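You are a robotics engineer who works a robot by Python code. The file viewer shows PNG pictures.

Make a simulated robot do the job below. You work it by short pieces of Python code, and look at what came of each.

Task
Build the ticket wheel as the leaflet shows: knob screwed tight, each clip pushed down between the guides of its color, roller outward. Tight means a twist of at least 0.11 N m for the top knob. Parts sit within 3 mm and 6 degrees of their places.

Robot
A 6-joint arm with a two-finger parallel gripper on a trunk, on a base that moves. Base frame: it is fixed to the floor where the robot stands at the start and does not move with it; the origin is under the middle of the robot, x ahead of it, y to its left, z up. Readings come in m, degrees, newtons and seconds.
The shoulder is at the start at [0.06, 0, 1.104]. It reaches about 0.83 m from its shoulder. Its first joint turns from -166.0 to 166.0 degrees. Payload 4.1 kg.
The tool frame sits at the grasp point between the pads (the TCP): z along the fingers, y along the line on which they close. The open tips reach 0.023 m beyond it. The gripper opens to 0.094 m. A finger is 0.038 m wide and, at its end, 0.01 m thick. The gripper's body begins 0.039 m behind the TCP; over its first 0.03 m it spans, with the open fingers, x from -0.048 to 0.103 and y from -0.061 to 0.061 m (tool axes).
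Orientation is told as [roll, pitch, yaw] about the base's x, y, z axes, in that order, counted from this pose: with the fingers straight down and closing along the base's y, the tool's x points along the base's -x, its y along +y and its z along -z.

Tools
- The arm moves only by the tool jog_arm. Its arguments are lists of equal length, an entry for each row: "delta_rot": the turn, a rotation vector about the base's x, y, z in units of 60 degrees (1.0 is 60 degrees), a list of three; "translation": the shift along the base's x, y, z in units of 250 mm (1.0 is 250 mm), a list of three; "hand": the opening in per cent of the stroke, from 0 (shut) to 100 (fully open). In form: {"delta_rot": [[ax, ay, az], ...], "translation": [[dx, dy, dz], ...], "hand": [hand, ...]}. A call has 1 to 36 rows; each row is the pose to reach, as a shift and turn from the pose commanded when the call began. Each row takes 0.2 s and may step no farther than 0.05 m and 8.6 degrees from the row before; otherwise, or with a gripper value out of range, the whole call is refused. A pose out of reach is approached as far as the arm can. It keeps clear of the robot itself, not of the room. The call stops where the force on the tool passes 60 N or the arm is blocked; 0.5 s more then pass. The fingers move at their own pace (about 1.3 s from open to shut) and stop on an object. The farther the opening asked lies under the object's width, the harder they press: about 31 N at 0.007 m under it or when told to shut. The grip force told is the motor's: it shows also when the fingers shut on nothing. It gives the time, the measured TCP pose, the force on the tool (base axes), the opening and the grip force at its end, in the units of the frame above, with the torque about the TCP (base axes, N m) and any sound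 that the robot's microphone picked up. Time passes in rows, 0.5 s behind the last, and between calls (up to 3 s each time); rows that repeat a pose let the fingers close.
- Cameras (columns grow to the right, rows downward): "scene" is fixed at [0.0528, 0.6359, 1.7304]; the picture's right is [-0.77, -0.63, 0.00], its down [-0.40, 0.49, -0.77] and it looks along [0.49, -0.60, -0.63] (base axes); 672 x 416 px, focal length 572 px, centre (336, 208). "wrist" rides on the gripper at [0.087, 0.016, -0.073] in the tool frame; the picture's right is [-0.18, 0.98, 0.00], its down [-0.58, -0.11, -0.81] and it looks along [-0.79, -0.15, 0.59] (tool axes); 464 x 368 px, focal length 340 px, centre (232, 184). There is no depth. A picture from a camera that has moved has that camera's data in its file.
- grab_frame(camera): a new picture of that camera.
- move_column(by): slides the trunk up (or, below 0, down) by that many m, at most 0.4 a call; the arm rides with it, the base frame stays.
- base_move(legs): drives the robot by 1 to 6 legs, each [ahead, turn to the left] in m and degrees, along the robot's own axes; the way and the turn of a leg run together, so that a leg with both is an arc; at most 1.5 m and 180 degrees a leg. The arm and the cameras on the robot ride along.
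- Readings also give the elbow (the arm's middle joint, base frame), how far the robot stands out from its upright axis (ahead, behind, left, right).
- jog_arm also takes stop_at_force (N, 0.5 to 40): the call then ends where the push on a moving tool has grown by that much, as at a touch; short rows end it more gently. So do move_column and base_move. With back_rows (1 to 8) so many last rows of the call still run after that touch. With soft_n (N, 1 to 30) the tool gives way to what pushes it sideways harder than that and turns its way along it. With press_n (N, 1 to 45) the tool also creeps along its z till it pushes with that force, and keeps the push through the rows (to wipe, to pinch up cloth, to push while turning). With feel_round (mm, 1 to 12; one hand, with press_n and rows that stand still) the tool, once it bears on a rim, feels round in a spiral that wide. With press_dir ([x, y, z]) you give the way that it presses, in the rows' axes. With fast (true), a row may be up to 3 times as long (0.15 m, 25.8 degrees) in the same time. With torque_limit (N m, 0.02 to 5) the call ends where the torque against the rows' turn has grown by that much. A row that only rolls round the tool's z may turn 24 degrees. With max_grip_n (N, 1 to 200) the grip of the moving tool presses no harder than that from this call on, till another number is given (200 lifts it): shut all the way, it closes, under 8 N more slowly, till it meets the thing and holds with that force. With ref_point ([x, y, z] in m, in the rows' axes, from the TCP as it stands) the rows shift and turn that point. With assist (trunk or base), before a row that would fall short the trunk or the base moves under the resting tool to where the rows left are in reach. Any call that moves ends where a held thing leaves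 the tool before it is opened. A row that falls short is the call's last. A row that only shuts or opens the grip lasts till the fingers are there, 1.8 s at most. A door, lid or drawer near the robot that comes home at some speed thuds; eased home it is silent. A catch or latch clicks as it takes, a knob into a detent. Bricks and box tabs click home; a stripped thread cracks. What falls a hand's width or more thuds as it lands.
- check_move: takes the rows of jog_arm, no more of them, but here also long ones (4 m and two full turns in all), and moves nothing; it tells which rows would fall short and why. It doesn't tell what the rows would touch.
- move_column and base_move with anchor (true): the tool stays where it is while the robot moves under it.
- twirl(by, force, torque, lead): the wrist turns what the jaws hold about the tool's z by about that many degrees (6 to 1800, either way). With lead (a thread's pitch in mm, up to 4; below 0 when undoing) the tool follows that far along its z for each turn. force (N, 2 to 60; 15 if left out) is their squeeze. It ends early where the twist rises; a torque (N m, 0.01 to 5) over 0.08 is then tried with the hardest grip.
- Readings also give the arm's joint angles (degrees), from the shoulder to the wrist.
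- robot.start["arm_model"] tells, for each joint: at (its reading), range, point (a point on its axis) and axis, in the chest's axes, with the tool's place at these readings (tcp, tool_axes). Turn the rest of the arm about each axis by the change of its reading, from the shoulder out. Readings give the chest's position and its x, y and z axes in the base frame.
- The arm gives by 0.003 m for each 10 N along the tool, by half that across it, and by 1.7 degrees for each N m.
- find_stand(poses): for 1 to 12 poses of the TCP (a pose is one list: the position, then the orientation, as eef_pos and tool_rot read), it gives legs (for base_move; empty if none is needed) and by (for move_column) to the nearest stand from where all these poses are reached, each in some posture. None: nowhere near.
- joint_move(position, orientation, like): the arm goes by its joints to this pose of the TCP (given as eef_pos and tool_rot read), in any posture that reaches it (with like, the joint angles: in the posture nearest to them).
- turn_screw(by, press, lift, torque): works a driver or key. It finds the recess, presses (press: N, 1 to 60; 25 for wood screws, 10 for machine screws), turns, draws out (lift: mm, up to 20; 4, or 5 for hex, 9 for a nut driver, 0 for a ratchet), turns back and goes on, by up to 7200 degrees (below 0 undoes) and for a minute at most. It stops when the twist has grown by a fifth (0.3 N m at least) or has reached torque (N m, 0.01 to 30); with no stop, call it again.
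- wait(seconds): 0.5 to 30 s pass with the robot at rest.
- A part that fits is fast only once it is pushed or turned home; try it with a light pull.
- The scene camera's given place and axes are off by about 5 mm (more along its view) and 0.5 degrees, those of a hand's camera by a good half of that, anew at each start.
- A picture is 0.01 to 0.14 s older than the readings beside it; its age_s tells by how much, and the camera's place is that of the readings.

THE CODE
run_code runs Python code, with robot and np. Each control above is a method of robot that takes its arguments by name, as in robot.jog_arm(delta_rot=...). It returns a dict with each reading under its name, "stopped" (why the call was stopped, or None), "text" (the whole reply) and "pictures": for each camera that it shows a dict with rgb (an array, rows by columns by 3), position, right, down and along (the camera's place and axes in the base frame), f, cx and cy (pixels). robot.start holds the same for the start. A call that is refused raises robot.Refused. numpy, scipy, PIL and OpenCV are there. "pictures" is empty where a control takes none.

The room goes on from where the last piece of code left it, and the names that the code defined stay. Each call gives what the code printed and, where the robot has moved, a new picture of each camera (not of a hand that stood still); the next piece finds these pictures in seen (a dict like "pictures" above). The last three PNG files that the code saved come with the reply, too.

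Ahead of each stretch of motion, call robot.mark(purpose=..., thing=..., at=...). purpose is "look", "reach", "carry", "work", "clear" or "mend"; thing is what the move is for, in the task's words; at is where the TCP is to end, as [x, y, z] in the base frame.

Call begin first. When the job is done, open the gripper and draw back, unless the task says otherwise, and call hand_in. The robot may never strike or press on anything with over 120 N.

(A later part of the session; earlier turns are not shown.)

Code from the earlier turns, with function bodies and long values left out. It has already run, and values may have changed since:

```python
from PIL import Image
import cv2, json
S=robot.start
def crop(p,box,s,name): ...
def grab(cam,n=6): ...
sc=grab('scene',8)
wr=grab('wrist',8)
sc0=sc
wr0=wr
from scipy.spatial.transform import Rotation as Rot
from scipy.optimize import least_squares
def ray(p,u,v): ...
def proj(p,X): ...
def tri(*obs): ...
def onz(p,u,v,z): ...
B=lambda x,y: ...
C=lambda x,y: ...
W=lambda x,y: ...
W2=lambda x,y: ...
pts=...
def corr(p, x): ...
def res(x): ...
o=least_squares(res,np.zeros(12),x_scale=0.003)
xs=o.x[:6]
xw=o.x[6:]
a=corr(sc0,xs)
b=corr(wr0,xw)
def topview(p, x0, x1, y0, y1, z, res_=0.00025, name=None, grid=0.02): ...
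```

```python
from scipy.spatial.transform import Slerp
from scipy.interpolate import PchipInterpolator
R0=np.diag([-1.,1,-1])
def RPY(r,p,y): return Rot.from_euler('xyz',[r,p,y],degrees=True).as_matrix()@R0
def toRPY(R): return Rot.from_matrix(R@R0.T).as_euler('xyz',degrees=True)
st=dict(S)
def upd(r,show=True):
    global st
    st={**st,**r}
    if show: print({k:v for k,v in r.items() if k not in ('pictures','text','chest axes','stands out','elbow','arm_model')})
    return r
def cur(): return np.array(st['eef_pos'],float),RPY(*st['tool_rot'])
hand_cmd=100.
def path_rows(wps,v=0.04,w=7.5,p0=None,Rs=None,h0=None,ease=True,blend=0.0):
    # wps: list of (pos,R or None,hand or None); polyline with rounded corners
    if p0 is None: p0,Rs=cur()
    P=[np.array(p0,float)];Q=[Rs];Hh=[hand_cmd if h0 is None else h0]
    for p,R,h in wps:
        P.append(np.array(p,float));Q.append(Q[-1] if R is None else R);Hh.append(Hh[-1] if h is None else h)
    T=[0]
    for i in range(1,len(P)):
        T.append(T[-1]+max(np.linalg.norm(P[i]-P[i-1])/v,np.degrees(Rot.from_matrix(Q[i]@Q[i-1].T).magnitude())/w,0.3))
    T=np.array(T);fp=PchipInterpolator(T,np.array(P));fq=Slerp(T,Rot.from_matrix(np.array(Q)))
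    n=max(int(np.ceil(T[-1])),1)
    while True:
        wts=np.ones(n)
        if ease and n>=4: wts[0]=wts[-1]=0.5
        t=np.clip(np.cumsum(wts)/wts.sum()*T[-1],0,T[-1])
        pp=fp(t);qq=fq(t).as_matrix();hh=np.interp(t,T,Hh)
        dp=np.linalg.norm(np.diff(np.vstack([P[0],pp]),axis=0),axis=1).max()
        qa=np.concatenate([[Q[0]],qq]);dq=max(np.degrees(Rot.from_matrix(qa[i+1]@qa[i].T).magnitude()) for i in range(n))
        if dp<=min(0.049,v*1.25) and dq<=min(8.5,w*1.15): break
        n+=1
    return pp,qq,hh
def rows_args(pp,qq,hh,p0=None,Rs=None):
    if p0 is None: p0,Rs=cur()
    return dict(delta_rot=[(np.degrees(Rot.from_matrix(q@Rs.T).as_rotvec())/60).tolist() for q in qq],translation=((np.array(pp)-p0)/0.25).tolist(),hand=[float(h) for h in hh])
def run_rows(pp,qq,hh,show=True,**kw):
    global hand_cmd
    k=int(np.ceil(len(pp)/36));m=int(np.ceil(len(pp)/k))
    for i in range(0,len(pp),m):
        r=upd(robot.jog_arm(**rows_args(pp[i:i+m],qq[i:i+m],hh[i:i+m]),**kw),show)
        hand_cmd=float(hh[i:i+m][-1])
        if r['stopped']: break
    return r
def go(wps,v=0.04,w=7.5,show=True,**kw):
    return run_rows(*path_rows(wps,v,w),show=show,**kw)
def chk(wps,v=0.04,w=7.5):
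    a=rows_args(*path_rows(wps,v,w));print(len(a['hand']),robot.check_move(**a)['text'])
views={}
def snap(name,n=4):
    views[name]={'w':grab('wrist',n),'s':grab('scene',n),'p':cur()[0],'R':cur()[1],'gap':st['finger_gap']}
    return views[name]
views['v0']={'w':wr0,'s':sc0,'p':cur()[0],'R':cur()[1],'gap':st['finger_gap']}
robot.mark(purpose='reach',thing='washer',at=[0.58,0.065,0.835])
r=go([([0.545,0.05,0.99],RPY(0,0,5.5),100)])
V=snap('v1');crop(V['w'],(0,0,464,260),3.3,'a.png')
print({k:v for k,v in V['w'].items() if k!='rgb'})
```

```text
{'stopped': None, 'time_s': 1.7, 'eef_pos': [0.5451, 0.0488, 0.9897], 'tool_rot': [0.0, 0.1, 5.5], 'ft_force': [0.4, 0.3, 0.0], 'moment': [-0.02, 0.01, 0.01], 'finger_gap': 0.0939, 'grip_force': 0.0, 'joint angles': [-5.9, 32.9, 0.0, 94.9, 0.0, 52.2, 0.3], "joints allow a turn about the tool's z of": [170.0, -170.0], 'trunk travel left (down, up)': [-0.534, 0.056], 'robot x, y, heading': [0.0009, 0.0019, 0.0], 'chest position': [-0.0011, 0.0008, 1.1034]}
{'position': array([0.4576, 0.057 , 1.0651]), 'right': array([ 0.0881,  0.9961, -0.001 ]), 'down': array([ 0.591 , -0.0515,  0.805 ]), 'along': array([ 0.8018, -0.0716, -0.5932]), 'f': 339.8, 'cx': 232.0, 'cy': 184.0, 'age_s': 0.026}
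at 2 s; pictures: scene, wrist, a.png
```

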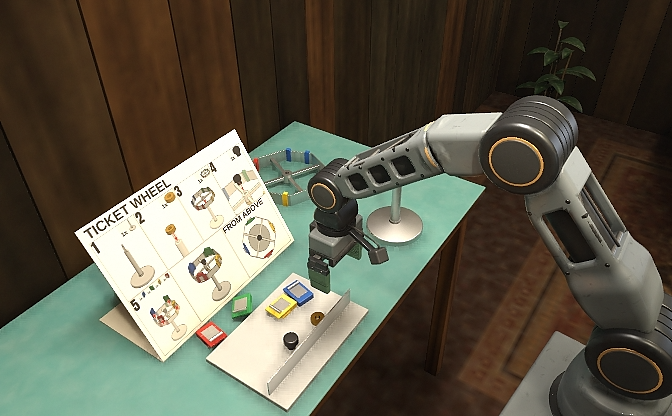

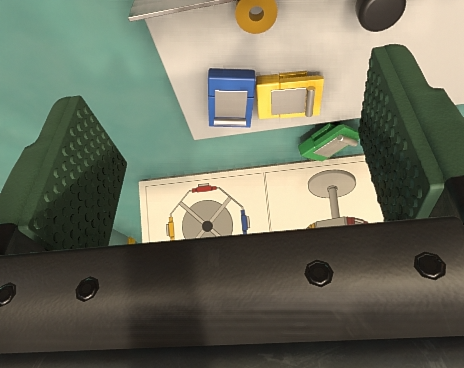

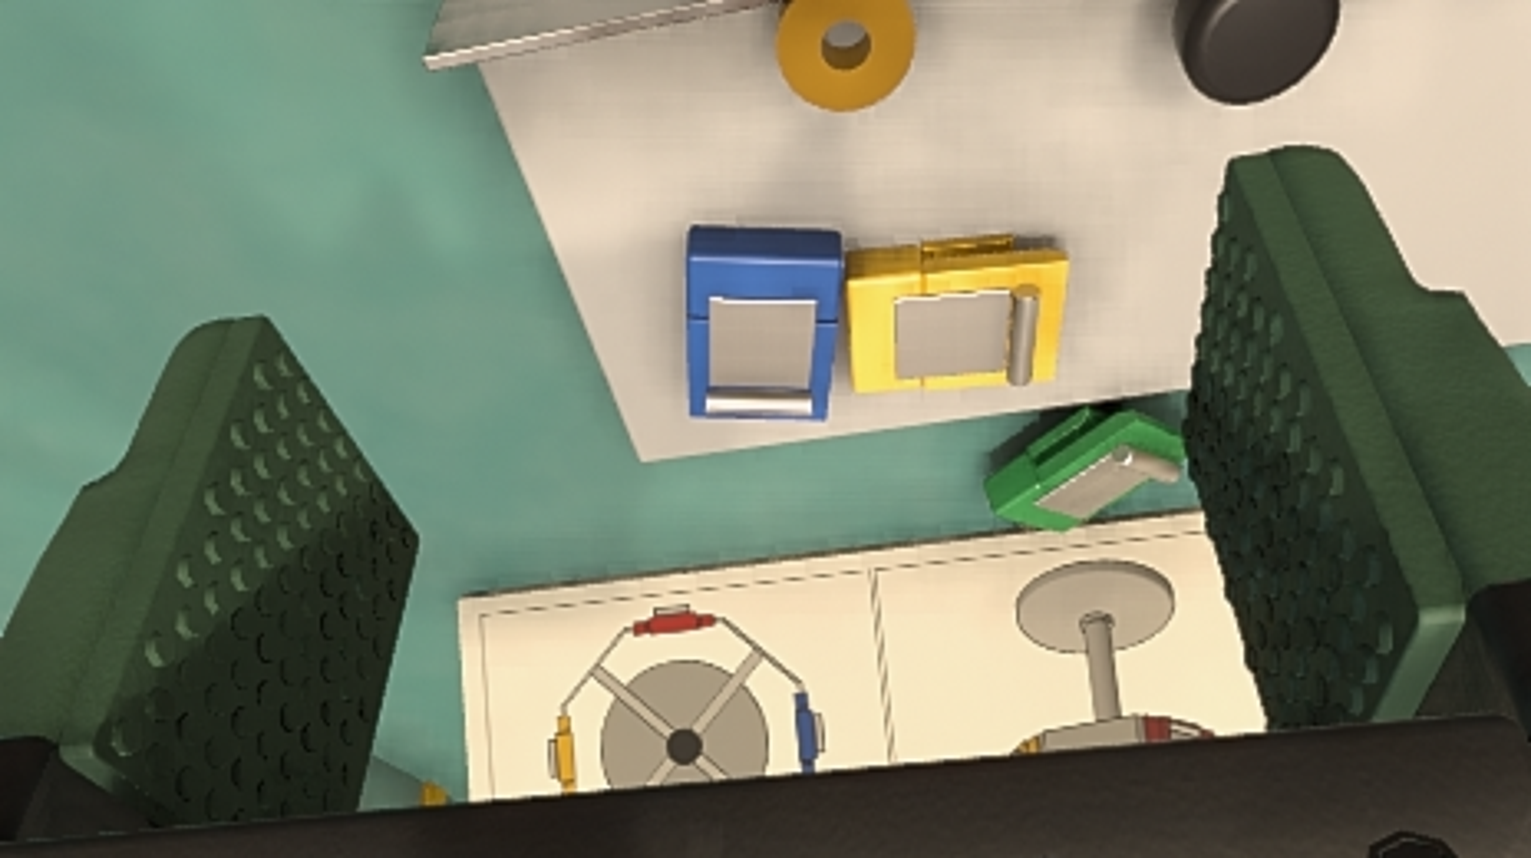

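```python
obs={k:{'s':a,'v0':b} for k,(a,b) in pts.items()}
def add(view,d):
    for k,uv in d.items(): obs.setdefault(k,{})[view]=uv
add('v1',{'traycorner':W(642,461),'washer':W(846,45),'railtop':W(427,64),'leafcorner':W(458,601),'blueclip':W(689,418),'blueclip2':W(687,257),'leafhub':W(684,746)})
add('v0',{'leafhub':W(984,562)});add('s',{'leafhub':C(116,647)})
# finger-tip corners in the wrist picture (fully open): tool frame points
fing=[([0.019,-0.047,0.023],W(263,318)),([0.019,0.047,0.023],W(1230,160)),([-0.019,-0.047,0.023],W(420,540))]
for v in views.values():
    print((v['w']['position']-v['p'])@v['R'],[ (proj(v['w'],v['p']+v['R']@np.array(X))-uv).round(1) for X,uv in fing])
def cam(name,xs_=None,xw_=None):
    return corr(sc0,xs if xs_ is None else xs_) if name=='s' else corr(views[name]['w'],xw if xw_ is None else xw_)
samez=[['green1','green2','yel','blue1','blue2'],['traycorner','railbot']]
known=[]
def BA():
    global xs,xw,PX
    def res(x):
        global PX
        cs={n:cam(n,x[:6],x[6:12]) for n in ['s']+list(views)};r=[];PX={}
        for k,o in obs.items():
            if len(o)<2: continue
            A=np.zeros((3,3));b=np.zeros(3)
            X,_=tri(*[(cs[n],*uv) for n,uv in o.items()])
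            for n,uv in o.items():
                oo,d=ray(cs[n],*uv);M=(np.eye(3)-np.outer(d,d))*(cs[n]['f']/np.linalg.norm(X-oo))**2;A+=M;b+=M@oo
            X=np.linalg.solve(A,b);PX[k]=X
            for n,uv in o.items(): r+=list((proj(cs[n],X)-uv)/0.4)
        for g in samez:
            z=np.array([PX[k][2] for k in g]);r+=list((z-z.mean())/0.0015)
        for n,X,uv,s in known: r+=list((proj(cs[n],X)-uv)/s)
        r+=list(x[:3]/0.004)+list(x[3:6]/0.006)+list(x[6:9]/0.002)+list(x[9:]/0.004)
        return np.array(r)
    o=least_squares(res,np.r_[xs,xw],x_scale=0.003,loss='soft_l1');xs=o.x[:6];xw=o.x[6:];res(o.x);print(o.x,o.cost)
    for k,X in PX.items(): print(k,X,{n:tuple((proj(cam(n),X)-uv).round(1).tolist()) for n,uv in obs[k].items()})
BA()
crop(views['v1']['w'],(190,0,410,170),6,'a.png')
```

```text
[ 0.0859  0.0163 -0.075 ] [array([11.2, -5.7]), array([-5.5, -2.7]), array([ 7.5, -4.4])]
[ 0.0864  0.0165 -0.0752] [array([11.7, -5.3]), array([-6.3, -1.7]), array([ 7.8, -4.3])]
[-0.0014 -0.0089  0.0042  0.0068 -0.0061  0.001   0.0008 -0.0007 -0.0004 -0.0111 -0.0053 -0.0005] 16.906447249704822
traycorner [ 0.715  -0.0066  0.8184] {'s': (-0.1, -0.2), 'v0': (-0.1, -0.4), 'v1': (0.1, 0.1)}
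washer [0.5819 0.0625 0.8278] {'s': (0.1, 0.1), 'v0': (-0.0, -0.0), 'v1': (0.0, 0.0)}
knobtop [0.5788 0.1441 0.8454] {'s': (0.3, 0.3), 'v0': (-0.0, 0.4)}
railtop [ 0.562  -0.017   0.8586] {'s': (-0.6, -0.1), 'v0': (0.2, -0.1), 'v1': (-0.3, -0.2)}
railbot [ 0.5607 -0.0176  0.8216] {'s': (0.2, 0.2), 'v0': (0.0, 0.2)}
hub [ 0.9695 -0.2593  0.8389] {'s': (0.0, -0.1), 'v0': (0.0, -0.0)}
leafcorner [ 0.7916 -0.0924  0.8124] {'s': (0.0, -0.4), 'v0': (0.0, -0.1), 'v1': (0.1, -0.1)}
green1 [ 0.8945 -0.3287  0.8461] {'s': (-0.0, 0.1), 'v0': (-0.0, 0.0)}
green2 [ 0.8715 -0.2786  0.8438] {'s': (0.0, 0.2), 'v0': (-0.1, 0.2)}
yel [ 0.9037 -0.1822  0.847 ] {'s': (0.0, 0.1), 'v0': (-0.0, 0.1)}
blue1 [ 1.0361 -0.3348  0.8495] {'s': (-0.0, 0.2), 'v0': (-0.1, 0.1)}
blue2 [ 0.9913 -0.363   0.8456] {'s': (-0.0, 0.2), 'v0': (-0.1, 0.2)}
blueclip [0.6838 0.0139 0.8318] {'s': (-0.0, -0.7), 'v0': (-0.2, 0.1), 'v1': (0.3, -0.3)}
blueclip2 [0.6313 0.0208 0.8294] {'s': (-0.3, -0.2), 'v0': (0.1, -0.5), 'v1': (-0.1, 0.1)}
standbase [ 0.6336 -0.2848  0.8328] {'s': (-0.1, -0.1), 'v0': (0.0, -0.1)}
leafhub [ 0.8162 -0.0061  0.8658] {'v1': (0.2, -0.1), 'v0': (-0.1, 0.1), 's': (0.1, -0.2)}
at 2 s; pictures: a.png
```

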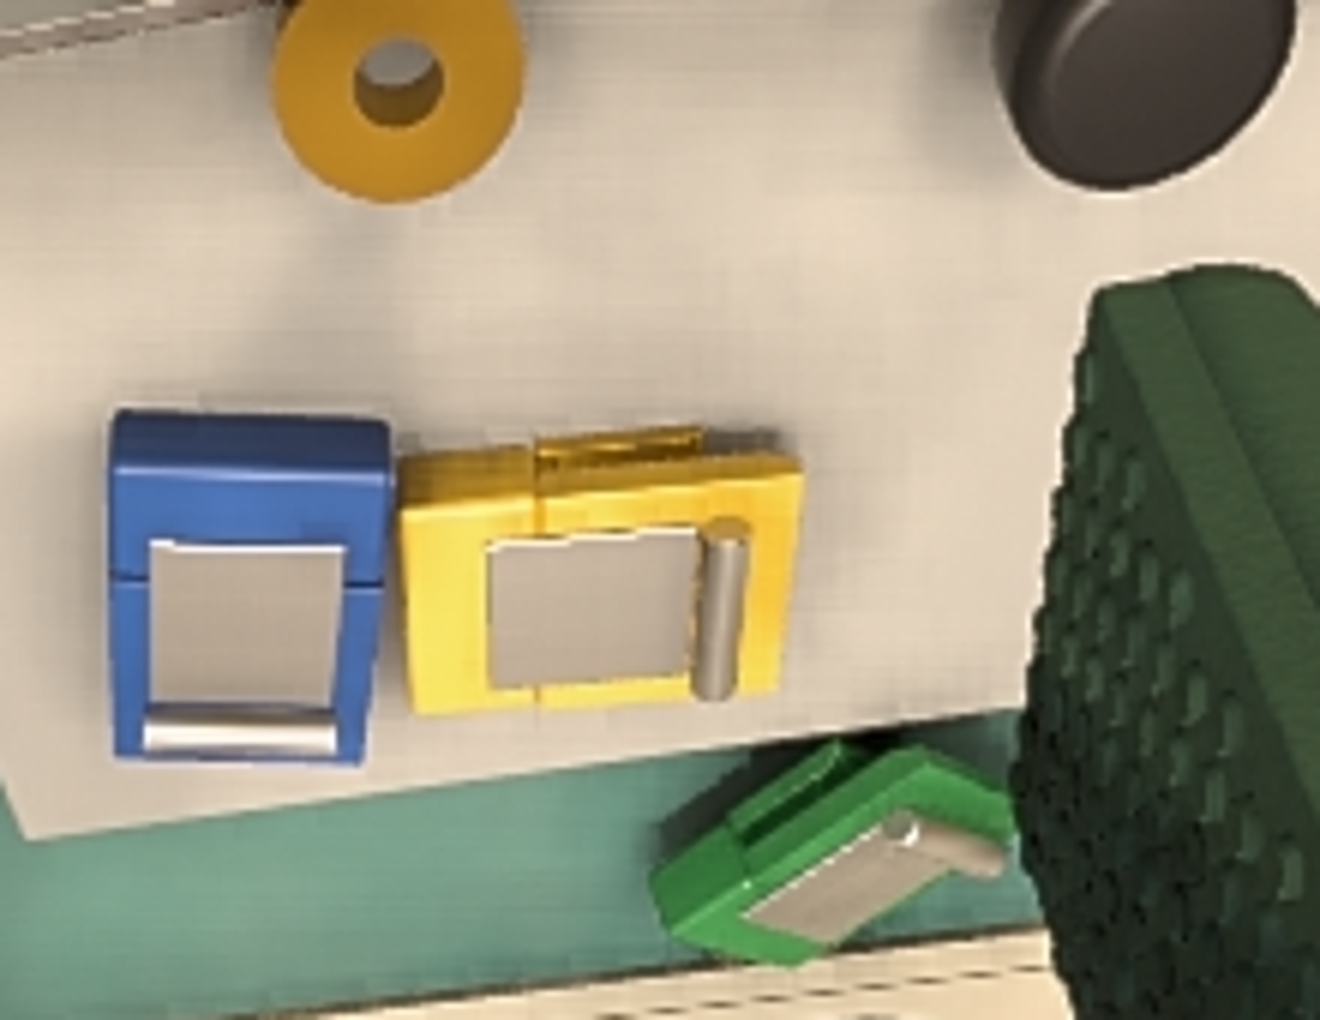

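```python
r=go([([0.583,0.0625,0.895],RPY(0,0,5.5),60)])
V=snap('v2');crop(V['w'],(0,0,464,260),3.3,'a.png')
print((V['w']['position']-V['p'])@V['R'])
print({k:(proj(cam('v2'),X)*3.3).round() for k,X in PX.items()})
crop(V['s'],(260,220,400,350),8,'b.png')
```

```text
{'stopped': None, 'time_s': 2.8, 'eef_pos': [0.5828, 0.0656, 0.896], 'tool_rot': [-0.1, 0.2, 5.5], 'ft_force': [-0.2, 0.0, 0.3], 'moment': [-0.02, 0.0, 0.03], 'finger_gap': 0.0565, 'grip_force': 0.1, 'joint angles': [-7.1, 49.1, 0.0, 84.8, -0.1, 46.3, 1.6], "joints allow a turn about the tool's z of": [170.0, -170.0], 'trunk travel left (down, up)': [-0.534, 0.056], 'robot x, y, heading': [0.0009, 0.0019, 0.0], 'chest position': [-0.0012, 0.0009, 1.1034]}
[ 0.0865  0.0151 -0.0739]
{'traycorner': array([524., 646.]), 'washer': array([750., 142.]), 'knobtop': array([1419.,  146.]), 'railtop': array([ 26., 193.]), 'railbot': array([126.,  16.]), 'hub': array([ 102., 1039.]), 'leafcorner': array([319., 781.]), 'green1': array([-190., 1008.]), 'green2': array([-108.,  980.]), 'yel': array([ 190., 1009.]), 'blue1': array([  24., 1102.]), 'blue2': array([ -94., 1072.]), 'blueclip': array([571., 612.]), 'blueclip2': array([542., 425.]), 'standbase': array([-985.,  543.]), 'leafhub': array([596., 974.])}
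at 3 s; pictures: scene, wrist, a.png, b.png
```

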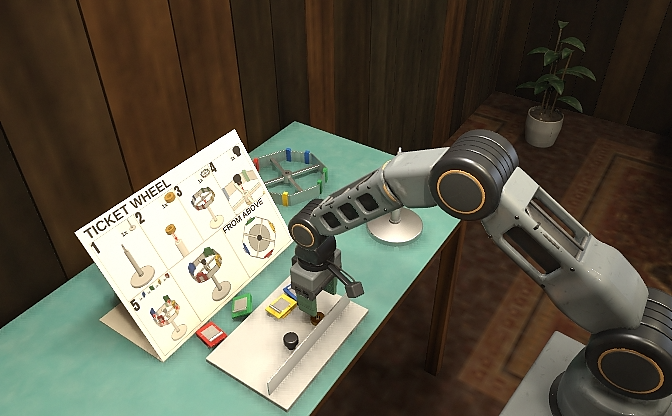

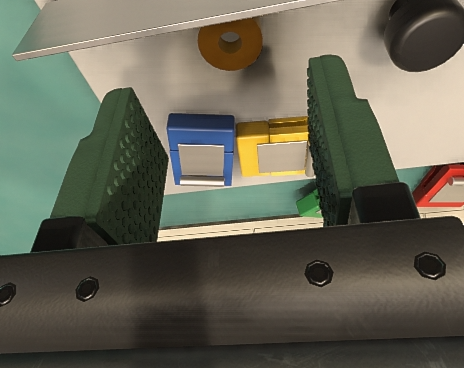

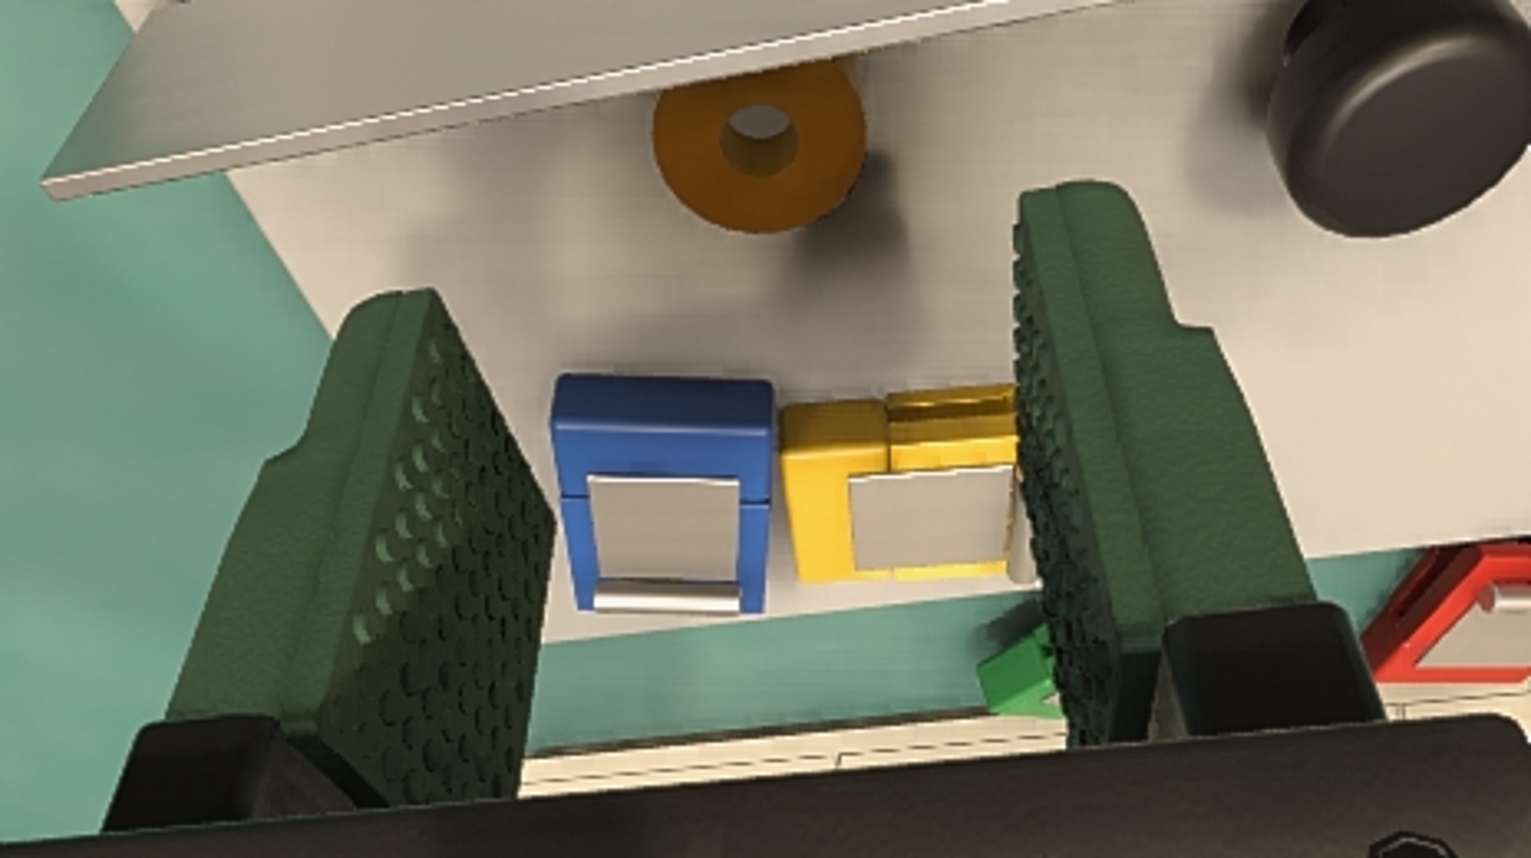

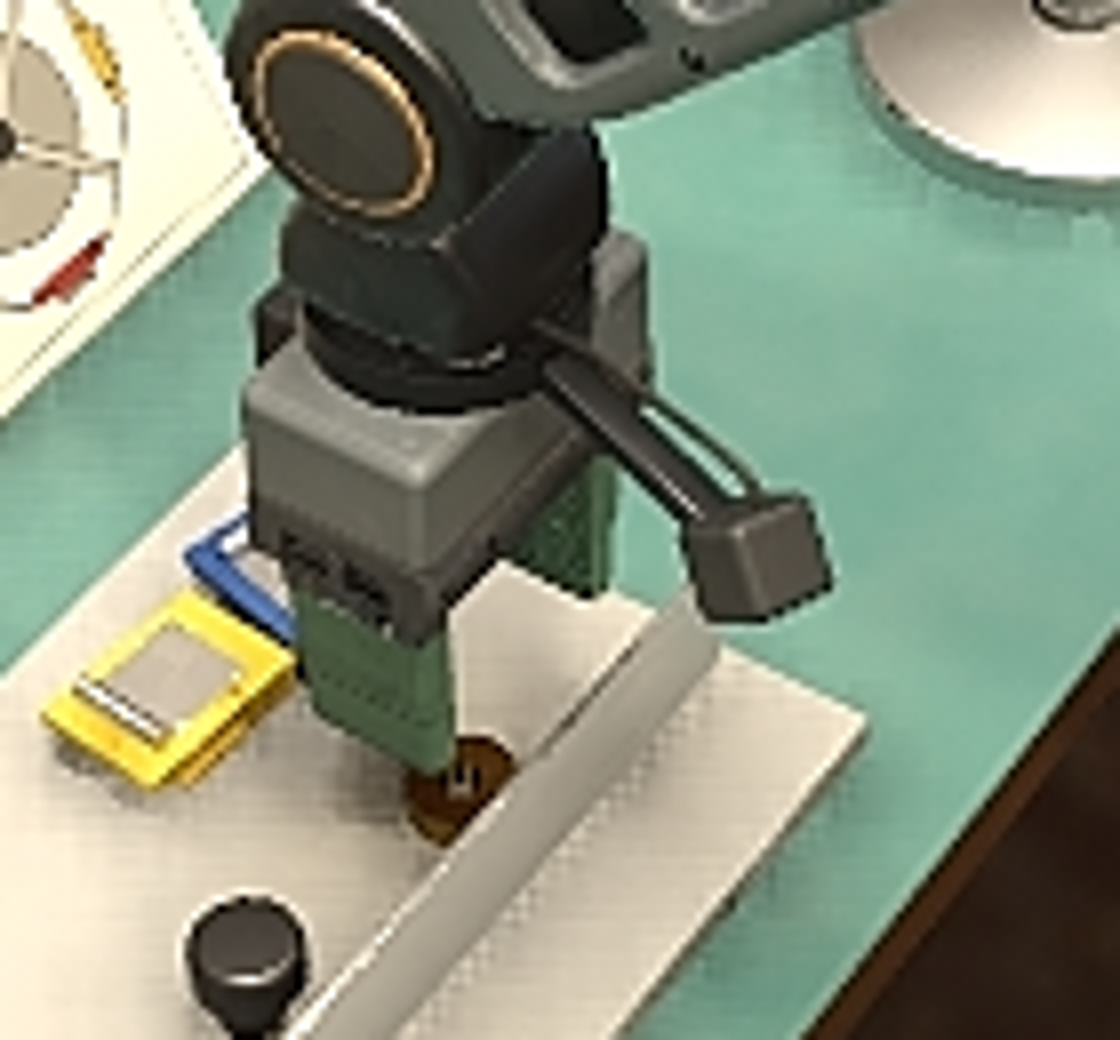

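```python
p0=np.array([0.4156,-0.0485,1.1623])
p1=p0+np.array([0.545,0.05,0.99])-views['v0']['p'];p2=p1+np.array([0.583,0.0625,0.895])-views['v1']['p']
Ra=R0;Rb=RPY(0,0,5.5)@views['v0']['R'].T@Ra;Rc=RPY(0,0,5.5)@views['v1']['R'].T@Rb
for n,p,R in (('v0',p0,Ra),('v1',p1,Rb),('v2',p2,Rc)):
    v=views[n];v['rp']=v['p'];v['rR']=v['R'];v['p']=p;v['R']=R
    w=v['w'];print(n,p,toRPY(R),(w['position']-p)@R,(R.T@np.stack([w['right'],w['down'],w['along']],1)).T.ravel())
cmd=[p2.copy(),Rc.copy()]
def cur(): return cmd[0].copy(),cmd[1].copy()
def meas(): return np.array(st['eef_pos'],float),RPY(*st['tool_rot'])
HE_t=np.mean([(v['w']['position']-v['p'])@v['R'] for v in views.values()],0)
HE_R=Rot.from_matrix([v['R'].T@np.stack([v['w']['right'],v['w']['down'],v['w']['along']],1) for v in views.values()]).mean().as_matrix()
def wcam(p,R,x=None,rgb=None):
    Rc=R@HE_R
    return corr(dict(position=p+R@HE_t,right=Rc[:,0],down=Rc[:,1],along=Rc[:,2],f=339.8,cx=232.,cy=184.,rgb=rgb),xw if x is None else x)
def cam(name,xs_=None,xw_=None,d=None):
    if name=='s': return corr(sc0,xs if xs_ is None else xs_)
    v=views[name];d=v.get('d',np.zeros(6)) if d is None else d
    return wcam(v['p']+d[:3],Rot.from_rotvec(d[3:]).as_matrix()@v['R'],xw_,v['w']['rgb'])
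def scam(name): return corr(views[name]['s'],xs)
AM=S['arm_model']
def FK(q,base=(0,0,0),z=1.1034,all_=False):
    R=np.eye(3);t=np.zeros(3);pts_=[]
    for i in range(7):
        a=np.array(AM['axis'][i]);c=np.array(AM['point'][i]);pts_.append(R@c+t)
        if not a.any(): continue
        Ri=Rot.from_rotvec(a/np.linalg.norm(a)*np.radians(q[i]-AM['at'][i])).as_matrix()
        t=t+R@(c-Ri@c);R=R@Ri
    Rb=Rot.from_euler('z',base[2],degrees=True).as_matrix();tb=np.array([base[0],base[1],z])
    p=Rb@(R@np.array(AM['tcp'])+t)+tb;Rt=Rb@R@np.array(AM['tool_axes']).T
    return (p,Rt,np.array(pts_)@Rb.T+tb) if all_ else (p,Rt)
print(FK(st['joint angles'])[0],toRPY(FK(st['joint angles'])[1]))
log=[]
def camtcp(w):
    R=Rot.from_matrix(np.stack([w['right'],w['down'],w['along']],1)).as_matrix()@HE_R.T
    return np.array(w['position'])-R@HE_t,R
def est():
    p,R=meas();q,Q=camtcp(robot.grab_frame(camera='wrist')['pictures']['wrist'])
    return (p+2*q)/3,Rot.from_matrix([R,Q,Q]).mean().as_matrix()
def resync():
    cmd[0],cmd[1]=est();print('resync',cmd[0],toRPY(cmd[1]))
def run_rows(pp,qq,hh,show=True,**kw):
    global hand_cmd
    k=int(np.ceil(len(pp)/36));m=int(np.ceil(len(pp)/k))
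    for i in range(0,len(pp),m):
        r=upd(robot.jog_arm(**rows_args(pp[i:i+m],qq[i:i+m],hh[i:i+m]),**kw),show)
        hand_cmd=float(hh[i:i+m][-1]);cmd[0]=np.array(pp[i:i+m][-1]);cmd[1]=np.array(qq[i:i+m][-1])
        if r['stopped'] or 'press_n' in kw or 'soft_n' in kw:
            print(r['text'].split('time_s')[0]);resync();break
    e=est();print('cmd',cmd[0],toRPY(cmd[1]).round(2),'est-cmd mm',((e[0]-cmd[0])*1000).round(1),np.degrees(Rot.from_matrix(e[1]@cmd[1].T).as_rotvec()).round(2))
    log.append((cur(),e,dict(st,pictures=None)))
    return r
add('v2',{'washer':W(759,140),'railtop':W(48,191),'blueclip':W(578,609),'blueclip2':W(552,422)})
Z1=lambda x,y:(190+x/6,y/6)
add('v1',{'bp1':Z1(150,545),'bp2':Z1(346,548),'yp1':Z1(487,545),'yp2':Z1(491,689),'bc3':Z1(363,766),'yc':Z1(414,714)})
add('v2',{'bp1':W(588,478),'bp2':W(739,482),'yp1':W(849,478),'yp2':W(857,571),'bc3':W(765,613),'yc':W(799,583)})
add('v0',{'bp1':W2(351,521),'bp2':W2(493,516),'yp1':W2(595,500),'yp2':W2(583,610),'bc3':W2(481,679),'yc':W2(522,634)})
def BA(verbose=True):
    global xs,xw,PX
    vn=[n for n in views if any(n in o for o in obs.values())]
    keys=[k for k,o in obs.items() if len(o)>=2]
    X0=[tri(*[(cam(n),*uv) for n,uv in obs[k].items()])[0] for k in keys]
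    nv=len(vn)
    def res(x):
        global PX
        cs={n:cam(n,None,x[6:12],x[12+6*i:18+6*i]) for i,n in enumerate(vn)};cs['s']=cam('s',x[:6]);r=[]
        PX=dict(zip(keys,x[12+6*nv:].reshape(-1,3)))
        for n,c in cs.items():
            ks=[k for k in keys if n in obs[k]]
            if ks: r+=list(((proj(c,np.array([PX[k] for k in ks]))-np.array([obs[k][n] for k in ks]))/0.35).ravel())
        for g in samez:
            z=np.array([PX[k][2] for k in g]);r+=list((z-z.mean())/0.001)
        for n,X,uv,s in known: r+=list((proj(cs[n],X)-uv)/s)
        for i,n in enumerate(vn): r+=list(x[12+6*i:15+6*i]/views[n].get('sig',0.0003))+list(x[15+6*i:18+6*i]/0.001)
        r+=list(x[:3]/0.004)+list(x[3:6]/0.007)+list(x[6:9]/0.0025)+list(x[9:12]/0.005)
        return np.array(r)
    o=least_squares(res,np.concatenate([xs,xw]+[views[n].get('d',np.zeros(6)) for n in vn]+X0),x_scale=0.003,loss='soft_l1',max_nfev=40)
    xs=o.x[:6];xw=o.x[6:12];res(o.x);sd=np.sqrt(np.diag(np.linalg.inv(o.jac.T@o.jac)));print(o.x[:12],o.cost,'\nsd',sd[:12])
    for i,n in enumerate(vn): views[n]['d']=o.x[12+6*i:18+6*i];print(n,views[n]['d'])
    if verbose:
        for i,(k,X) in enumerate(PX.items()): print(k,X,(sd[12+6*nv+3*i:][:3]*1000).round(1),{n:tuple((proj(cam(n),X)-uv).round(1).tolist()) for n,uv in obs[k].items()})
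BA()
for n in views:
    v=views[n];g=v['gap']/2
    print(n,[(proj(cam(n),v['p']+v['R']@np.array([sx*0.019,sy*g,0.023]))*3.3).round() for sx,sy in((1,-1),(1,1),(-1,-1))])
# finger corner from two openings
c=wcam(np.zeros(3),np.eye(3))
def sh(c,dy): q=dict(c);q['position']=c['position']-np.array([0,dy,0]);return q
print(tri((sh(c,-0.047),*W(263,317)),(sh(c,-0.02825),*W(433,288)),(sh(c,0.047),*W(1230,158)),(sh(c,0.02825),*W(1021,192))))
print(tri((sh(c,-0.047),*W(420,540)),(sh(c,-0.02825),*W(556,518))))
```

```text
v0 [ 0.4156 -0.0485  1.1623] [0. 0. 0.] [ 0.0862  0.0165 -0.0744] [-0.1833  0.9831 -0.0004 -0.5825 -0.109  -0.8056 -0.792  -0.1474  0.5926]
v1 [0.5453 0.0498 0.9906] [0.  0.  5.5] [ 0.0866  0.0156 -0.0745] [-0.1832  0.9831  0.001  -0.5833 -0.1079 -0.805  -0.7912 -0.1481  0.5932]
v2 [0.5832 0.0635 0.8959] [ 0.  -0.1  5.5] [ 0.0863  0.0174 -0.0745] [-0.1825  0.9832  0.0018 -0.5855 -0.1072 -0.8036 -0.7899 -0.1476  0.5953]
[0.5829 0.0648 0.896 ] [-0.0705  0.1938  5.5745]
[ 0.0001 -0.0056  0.003   0.0086 -0.0083  0.0007  0.0012 -0.0013 -0.001  -0.0129 -0.0027 -0.0001] 20.82165429002195 
sd [0.0036 0.0054 0.0044 0.0041 0.0037 0.004  0.0028 0.0029 0.0027 0.0027 0.0027 0.0036]
v0 [-0.      0.0001  0.0001  0.0001 -0.0006 -0.0001]
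v1 [ 0.0001 -0.0003 -0.0001 -0.0003  0.0001 -0.0001]
v2 [-0.0001  0.0002 -0.      0.0001  0.0002  0.0001]
traycorner [ 0.7152 -0.0048  0.8182] [3.4 3.1 3.3] {'s': (0.0, -0.2), 'v0': (0.1, -0.4), 'v1': (-0.0, 0.1)}
washer [0.582 0.064 0.827] [3.  2.9 3.2] {'s': (0.2, 0.0), 'v0': (-0.0, 0.1), 'v1': (-0.2, 0.0), 'v2': (0.1, -0.0)}
knobtop [0.5785 0.146  0.8444] [3.  2.8 3.4] {'s': (0.3, 0.5), 'v0': (0.0, 0.3)}
railtop [ 0.563  -0.016   0.8563] [2.9 2.9 3. ] {'s': (-0.7, 0.0), 'v0': (-0.1, -0.0), 'v1': (0.1, -0.1), 'v2': (-0.1, 0.0)}
railbot [ 0.5616 -0.0163  0.8189] [3.1 3.  3.3] {'s': (0.1, 0.6), 'v0': (-0.1, 0.1)}
hub [ 0.9714 -0.2579  0.8382] [5.3 4.1 4.4] {'s': (0.0, -0.1), 'v0': (0.0, -0.0)}
leafcorner [ 0.7927 -0.0909  0.8115] [3.8 3.3 3.5] {'s': (-0.0, -0.4), 'v0': (0.1, -0.0), 'v1': (0.0, -0.1)}
green1 [ 0.8961 -0.3274  0.8456] [4.9 4.1 4.2] {'s': (0.1, 0.0), 'v0': (0.0, 0.1)}
green2 [ 0.8709 -0.276   0.8452] [4.8 3.9 4.2] {'s': (0.3, 0.1), 'v0': (0.1, 0.4)}
yel [ 0.9057 -0.1809  0.8458] [4.5 3.7 4. ] {'s': (-0.1, 0.1), 'v0': (-0.1, 0.0)}
blue1 [ 1.042  -0.3357  0.8462] [5.8 4.5 4.3] {'s': (-0.4, 0.2), 'v0': (-0.3, -0.1)}
blue2 [ 0.9927 -0.3613  0.8455] [5.5 4.4 4.2] {'s': (0.0, 0.2), 'v0': (-0.0, 0.2)}
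blueclip [0.6842 0.0155 0.8311] [3.2 3.  3.1] {'s': (0.1, -0.7), 'v0': (-0.2, 0.1), 'v1': (0.1, -0.5), 'v2': (0.1, 0.1)}
blueclip2 [0.6322 0.0224 0.8278] [3.1 3.  3.1] {'s': (-0.4, -0.1), 'v0': (0.1, -0.4), 'v1': (-0.0, 0.1), 'v2': (-0.1, -0.0)}
standbase [ 0.6356 -0.2849  0.8304] [4.6 4.  5. ] {'s': (-0.0, -0.1), 'v0': (0.0, -0.1)}
leafhub [ 0.8168 -0.0042  0.8654] [3.6 3.2 3.3] {'v1': (0.2, -0.2), 'v0': (-0.1, 0.1), 's': (0.1, -0.3)}
bp1 [0.6428 0.0269 0.8318] [3.1 2.9 3.1] {'v1': (0.0, 0.1), 'v2': (-0.0, -0.1), 'v0': (0.0, -0.1)}
bp2 [0.6446 0.0544 0.8334] [3.3 2.9 3.2] {'v1': (-0.1, 0.2), 'v2': (0.1, -0.0), 'v0': (-0.0, -0.6)}
yp1 [0.646  0.0743 0.8328] [3.2 2.9 3.3] {'v1': (-0.1, -0.1), 'v2': (0.1, 0.0), 'v0': (-0.1, 0.0)}
yp2 [0.6734 0.075  0.8329] [3.3 2.9 3.3] {'v1': (-0.1, 0.2), 'v2': (-0.1, -0.1), 'v0': (0.5, 0.0)}
bc3 [0.6906 0.0549 0.83  ] [3.3 3.  3.2] {'v1': (0.0, -0.1), 'v2': (-0.0, 0.0), 'v0': (-0.0, 0.0)}
yc [0.6793 0.0631 0.8308] [3.3 2.9 3.2] {'v1': (-0.3, 0.0), 'v2': (0.1, -0.0), 'v0': (0.2, 0.1)}
v0 [array([295., 306.]), array([1200.,  161.]), array([442., 527.])]
v1 [array([298., 306.]), array([1205.,  161.]), array([444., 528.])]
v2 [array([457., 281.]), array([999., 195.]), array([573., 512.])]
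(array([0.0236, 0.0007, 0.0161]), [array([-0.6, -0.7]), array([ 0.6, -0.3]), array([0.9, 0.6]), array([-1.1,  0.7])])
(array([-0.0157, -0.0008,  0.0188]), [array([-0.1, -0.8]), array([0.1, 0.8])])
at 3 s; pictures: none, as the robot has not moved
```

```python
print(tri((sh(c,-0.047),*W(263,317)),(sh(c,-0.02825),*W(433,288))))
print(tri((sh(c,0.047),*W(1230,158)),(sh(c,0.02825),*W(1021,192))))
def multi(items,name,s=10,hw=20):
    ims=[]
    for p,(u,v) in items:
        rgb=p['rgb'] if isinstance(p,dict) else p
        u=int(u);v=int(v);im=np.array(Image.fromarray(rgb).crop((u-hw,v-hw,u+hw,v+hw)).resize((2*hw*s,2*hw*s),Image.BICUBIC))
        cv2.putText(im,'%d,%d'%(u-hw,v-hw),(2,14),0,0.5,(255,0,255),1);ims.append(im)
    while len(ims)%3: ims.append(ims[0]*0)
    Image.fromarray(np.vstack([np.hstack(ims[i:i+3]) for i in range(0,len(ims),3)])).save(name)
multi([(views['v1']['w'],W(263,317)),(views['v1']['w'],W(1230,158)),(views['v1']['w'],W(420,540)),(views['v2']['w'],W(433,288)),(views['v2']['w'],W(1021,192)),(views['v2']['w'],W(556,518))],'a.png')
def overlay(p,box,s,name,lines=(),gamma=1.0):
    im=np.array(Image.fromarray(p['rgb']).crop(box).resize((int((box[2]-box[0])*s),int((box[3]-box[1])*s)),Image.BICUBIC))
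    im=(255*(im/255.)**gamma).astype(np.uint8)
    for L in lines:
        uv=(proj(p,np.array(L))-box[:2])*s-0.5
        if len(uv)==1: cv2.circle(im,tuple(uv[0].round().astype(int).tolist()),2,(255,0,255),-1)
        else: cv2.polylines(im,[(uv*16).round().astype(np.int32)],False,(255,0,255),1,cv2.LINE_AA,4)
    if name: Image.fromarray(im).save(name)
    return im
def fingers(p,R,gap):
    L=[]
    for sy in(-1,1):
        for y in (gap/2,gap/2+0.01):
            L.append([p+R@np.array([x,sy*y,z]) for x,z in((0.019,-0.02),(0.019,0.023),(-0.019,0.023),(-0.019,-0.02))])
    return L
ims=[]
for n in views:
    v=views[n];u,w_=proj(scam(n),v['p']).astype(int)
    ims.append(overlay(scam(n),(u-35,w_-45,u+45,w_+45),6,None,fingers(v['p'],v['R'],v['gap']),0.7))
Image.fromarray(np.hstack(ims)).save('b.png')
```

```text
(array([ 0.0222, -0.0004,  0.0177]), [array([-0.1, -0.3]), array([0.1, 0.3])])
(array([0.0217, 0.0014, 0.0191]), [array([0. , 0.1]), array([-0. , -0.1])])
at 3 s; pictures: a.png, b.png
```

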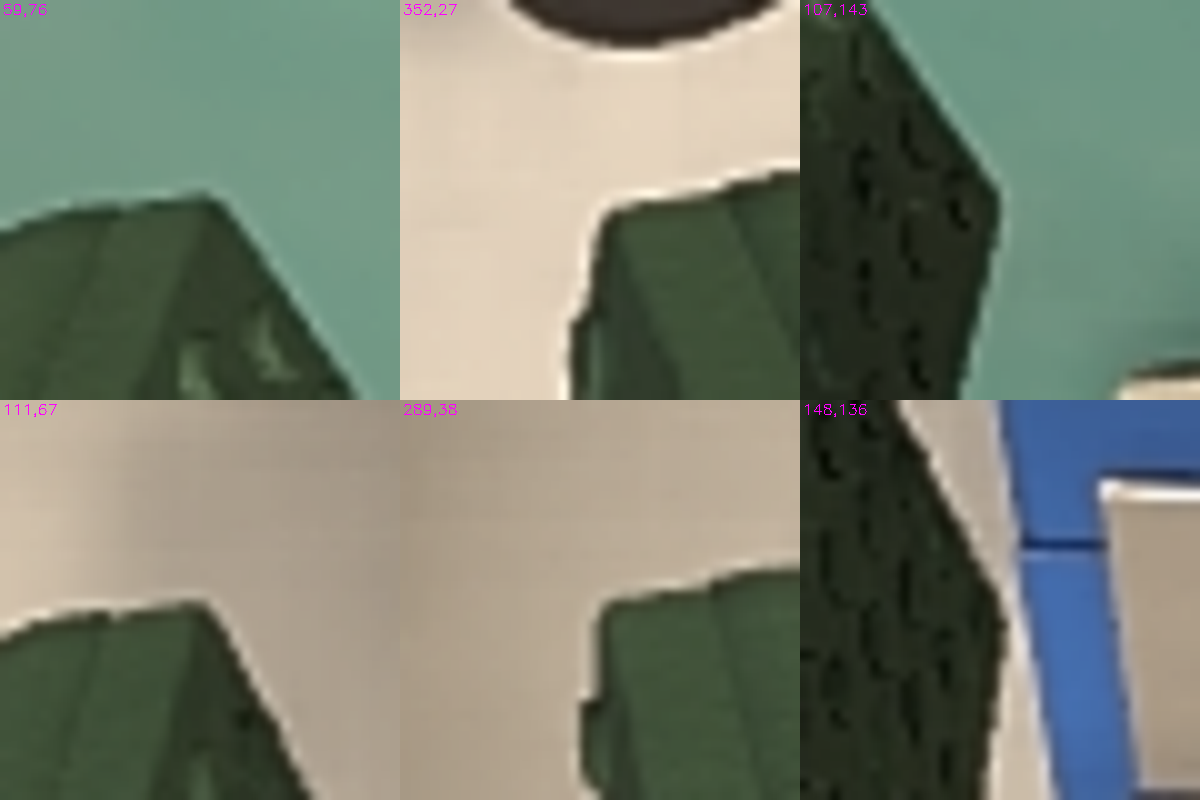

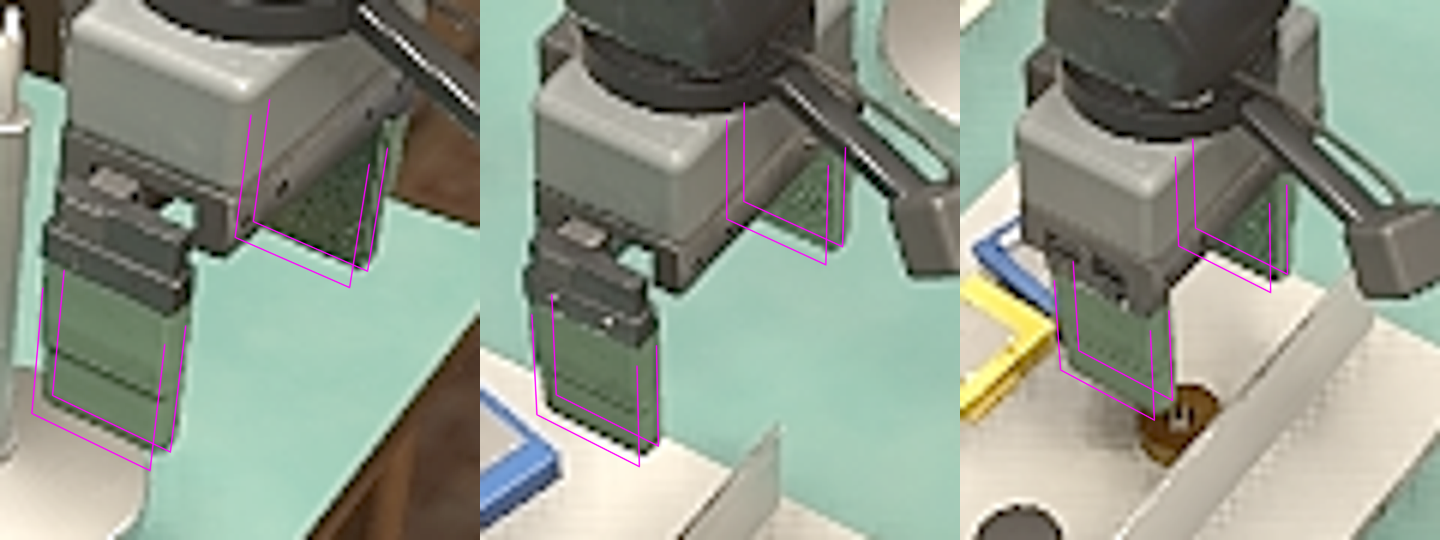

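```python
fk=[([0.0188,-0.0479,0.0225],(79.8,95.6)),([0.0188,0.0479,0.0225],(372.6,47.9)),([-0.0188,-0.0479,0.0225],(127.2,163.0)),
    ([0.0188,-0.0291,0.0225],(131.4,87.2)),([0.0188,0.0291,0.0225],(309.2,58.5)),([-0.0188,-0.0291,0.0225],(168.4,156.6))]
def BA(verbose=True):
    global xs,xw,PX
    vn=[n for n in views if any(n in o for o in obs.values())]
    keys=[k for k,o in obs.items() if len(o)>=2]
    X0=[tri(*[(cam(n),*uv) for n,uv in obs[k].items()])[0] for k in keys]
    nv=len(vn)
    def res(x):
        global PX
        cs={n:cam(n,None,x[6:12],x[12+6*i:18+6*i]) for i,n in enumerate(vn)};cs['s']=cam('s',x[:6]);r=[]
        PX=dict(zip(keys,x[12+6*nv:].reshape(-1,3)))
        for n,c in cs.items():
            ks=[k for k in keys if n in obs[k]]
            if ks: r+=list(((proj(c,np.array([PX[k] for k in ks]))-np.array([obs[k][n] for k in ks]))/0.35).ravel())
        for g in samez:
            z=np.array([PX[k][2] for k in g]);r+=list((z-z.mean())/0.001)
        for n,X,uv,s in known: r+=list((proj(cs[n],X)-uv)/s)
        c=wcam(np.zeros(3),np.eye(3),x[6:12])
        for X,uv in fk: r+=list((proj(c,X)-uv)/1.0)
        for i,n in enumerate(vn): r+=list(x[12+6*i:15+6*i]/views[n].get('sig',0.0003))+list(x[15+6*i:18+6*i]/views[n].get('sigr',0.001))
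        r+=list(x[:3]/0.004)+list(x[3:6]/0.007)+list(x[6:9]/0.003)+list(x[9:12]/0.006)
        return np.array(r)
    o=least_squares(res,np.concatenate([xs,xw]+[views[n].get('d',np.zeros(6)) for n in vn]+X0),x_scale=0.003,loss='soft_l1',max_nfev=40)
    xs=o.x[:6];xw=o.x[6:12];res(o.x);sd=np.sqrt(np.diag(np.linalg.inv(o.jac.T@o.jac)));print(o.x[:12],o.cost,'\nsd',sd[:12])
    print([(proj(wcam(np.zeros(3),np.eye(3)),X)-uv).round(1) for X,uv in fk])
    for i,n in enumerate(vn): views[n]['d']=o.x[12+6*i:18+6*i];print(n,views[n]['d'])
    if verbose:
        for i,(k,X) in enumerate(PX.items()): print(k,X,(sd[12+6*nv+3*i:][:3]*1000).round(1),{n:tuple((proj(cam(n),X)-uv).round(1).tolist()) for n,uv in obs[k].items()})
BA()
def circ(c,r,n=48): 
    t=np.linspace(0,2*np.pi,n+1);return np.array(c)+r*np.stack([np.cos(t),np.sin(t),0*t],1)
wc=PX['washer'];dz=np.array([0,0,1.])
overlay(cam('v2'),(180,0,280,90),10,'a.png',[circ(wc,0.015),circ(wc,0.0055),circ(wc-0.008*dz,0.0055)],0.7);
```

```text
[-0.0004 -0.0056  0.0047  0.0073 -0.01    0.0011  0.0014 -0.0027  0.0039 -0.0135 -0.0019  0.0001] 23.238516995667283 
sd [0.0036 0.0051 0.0051 0.0038 0.003  0.0036 0.0003 0.0003 0.0004 0.0023 0.0022 0.0026]
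[array([ 0.1, -0.8]), array([-0.1,  0.4]), array([0. , 0.2]), array([ 0. , -0.6]), array([-0.5, -0.1]), array([0.5, 1.4])]
v0 [-0.      0.0001  0.0001  0.0001 -0.0004 -0.0001]
v1 [ 0.0001 -0.0004 -0.0001 -0.0003  0.0001 -0.0001]
v2 [-0.0001  0.0003 -0.      0.0001  0.0002  0.0002]
traycorner [ 0.7187 -0.0046  0.8141] [1.6 0.8 1.6] {'s': (0.0, -0.2), 'v0': (0.1, -0.4), 'v1': (0.0, 0.1)}
washer [0.5853 0.0641 0.8229] [1.  0.5 1.5] {'s': (0.1, 0.0), 'v0': (-0.0, 0.1), 'v1': (-0.2, -0.0), 'v2': (0.1, -0.0)}
knobtop [0.5819 0.1461 0.8403] [1.3 0.9 1.8] {'s': (0.3, 0.5), 'v0': (0.0, 0.2)}
railtop [ 0.5664 -0.0159  0.8522] [0.6 0.6 0.8] {'s': (-0.8, 0.0), 'v0': (-0.1, -0.1), 'v1': (0.0, -0.1), 'v2': (-0.0, 0.1)}
railbot [ 0.5649 -0.0163  0.8149] [1.2 0.7 1.8] {'s': (0.0, 0.5), 'v0': (-0.1, 0.1)}
hub [ 0.9756 -0.2579  0.8338] [3.9 2.4 3. ] {'s': (0.0, -0.1), 'v0': (0.0, -0.0)}
leafcorner [ 0.7965 -0.0908  0.8074] [2.  1.2 1.8] {'s': (0.0, -0.4), 'v0': (0.0, -0.0), 'v1': (0.0, -0.1)}
green1 [ 0.9001 -0.3275  0.8412] [3.4 2.5 2.7] {'s': (0.0, 0.1), 'v0': (0.0, 0.1)}
green2 [ 0.8749 -0.276   0.8409] [3.4 2.2 2.8] {'s': (0.3, 0.1), 'v0': (0.1, 0.4)}
yel [ 0.9098 -0.1809  0.8415] [3.  1.8 2.5] {'s': (-0.1, 0.1), 'v0': (-0.1, 0.0)}
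blue1 [ 1.0463 -0.3357  0.8419] [4.4 2.9 2.8] {'s': (-0.4, 0.2), 'v0': (-0.3, -0.1)}
blue2 [ 0.9969 -0.3613  0.8412] [4.  2.8 2.8] {'s': (0.0, 0.2), 'v0': (-0.0, 0.2)}
blueclip [0.6877 0.0157 0.827 ] [1.4 0.7 1.2] {'s': (0.1, -0.7), 'v0': (-0.2, 0.1), 'v1': (0.1, -0.4), 'v2': (0.1, 0.1)}
blueclip2 [0.6356 0.0225 0.8237] [1.2 0.6 1.3] {'s': (-0.4, -0.1), 'v0': (0.1, -0.4), 'v1': (-0.0, 0.1), 'v2': (-0.1, -0.0)}
standbase [ 0.6388 -0.2847  0.8267] [3.2 3.  4.4] {'s': (-0.1, -0.1), 'v0': (0.0, -0.1)}
leafhub [ 0.8206 -0.004   0.8613] [2.  1.  1.5] {'v1': (0.2, -0.2), 'v0': (-0.1, 0.2), 's': (0.1, -0.2)}
bp1 [0.6462 0.027  0.8277] [1.2 0.6 1.3] {'v1': (0.0, 0.1), 'v2': (-0.0, -0.1), 'v0': (0.0, -0.1)}
bp2 [0.648  0.0546 0.8293] [1.6 0.6 1.5] {'v1': (-0.1, 0.2), 'v2': (0.1, -0.0), 'v0': (-0.0, -0.6)}
yp1 [0.6494 0.0745 0.8287] [1.5 0.6 1.6] {'v1': (-0.1, -0.1), 'v2': (0.1, 0.0), 'v0': (-0.1, -0.0)}
yp2 [0.6768 0.0752 0.8289] [1.7 0.6 1.6] {'v1': (-0.1, 0.2), 'v2': (-0.1, -0.1), 'v0': (0.5, 0.0)}
bc3 [0.6941 0.0551 0.8259] [1.6 0.6 1.4] {'v1': (0.0, -0.1), 'v2': (-0.0, 0.0), 'v0': (-0.0, 0.0)}
yc [0.6828 0.0633 0.8267] [1.6 0.6 1.5] {'v1': (-0.3, 0.0), 'v2': (0.1, -0.1), 'v0': (0.2, 0.1)}
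at 3 s; pictures: a.png
```

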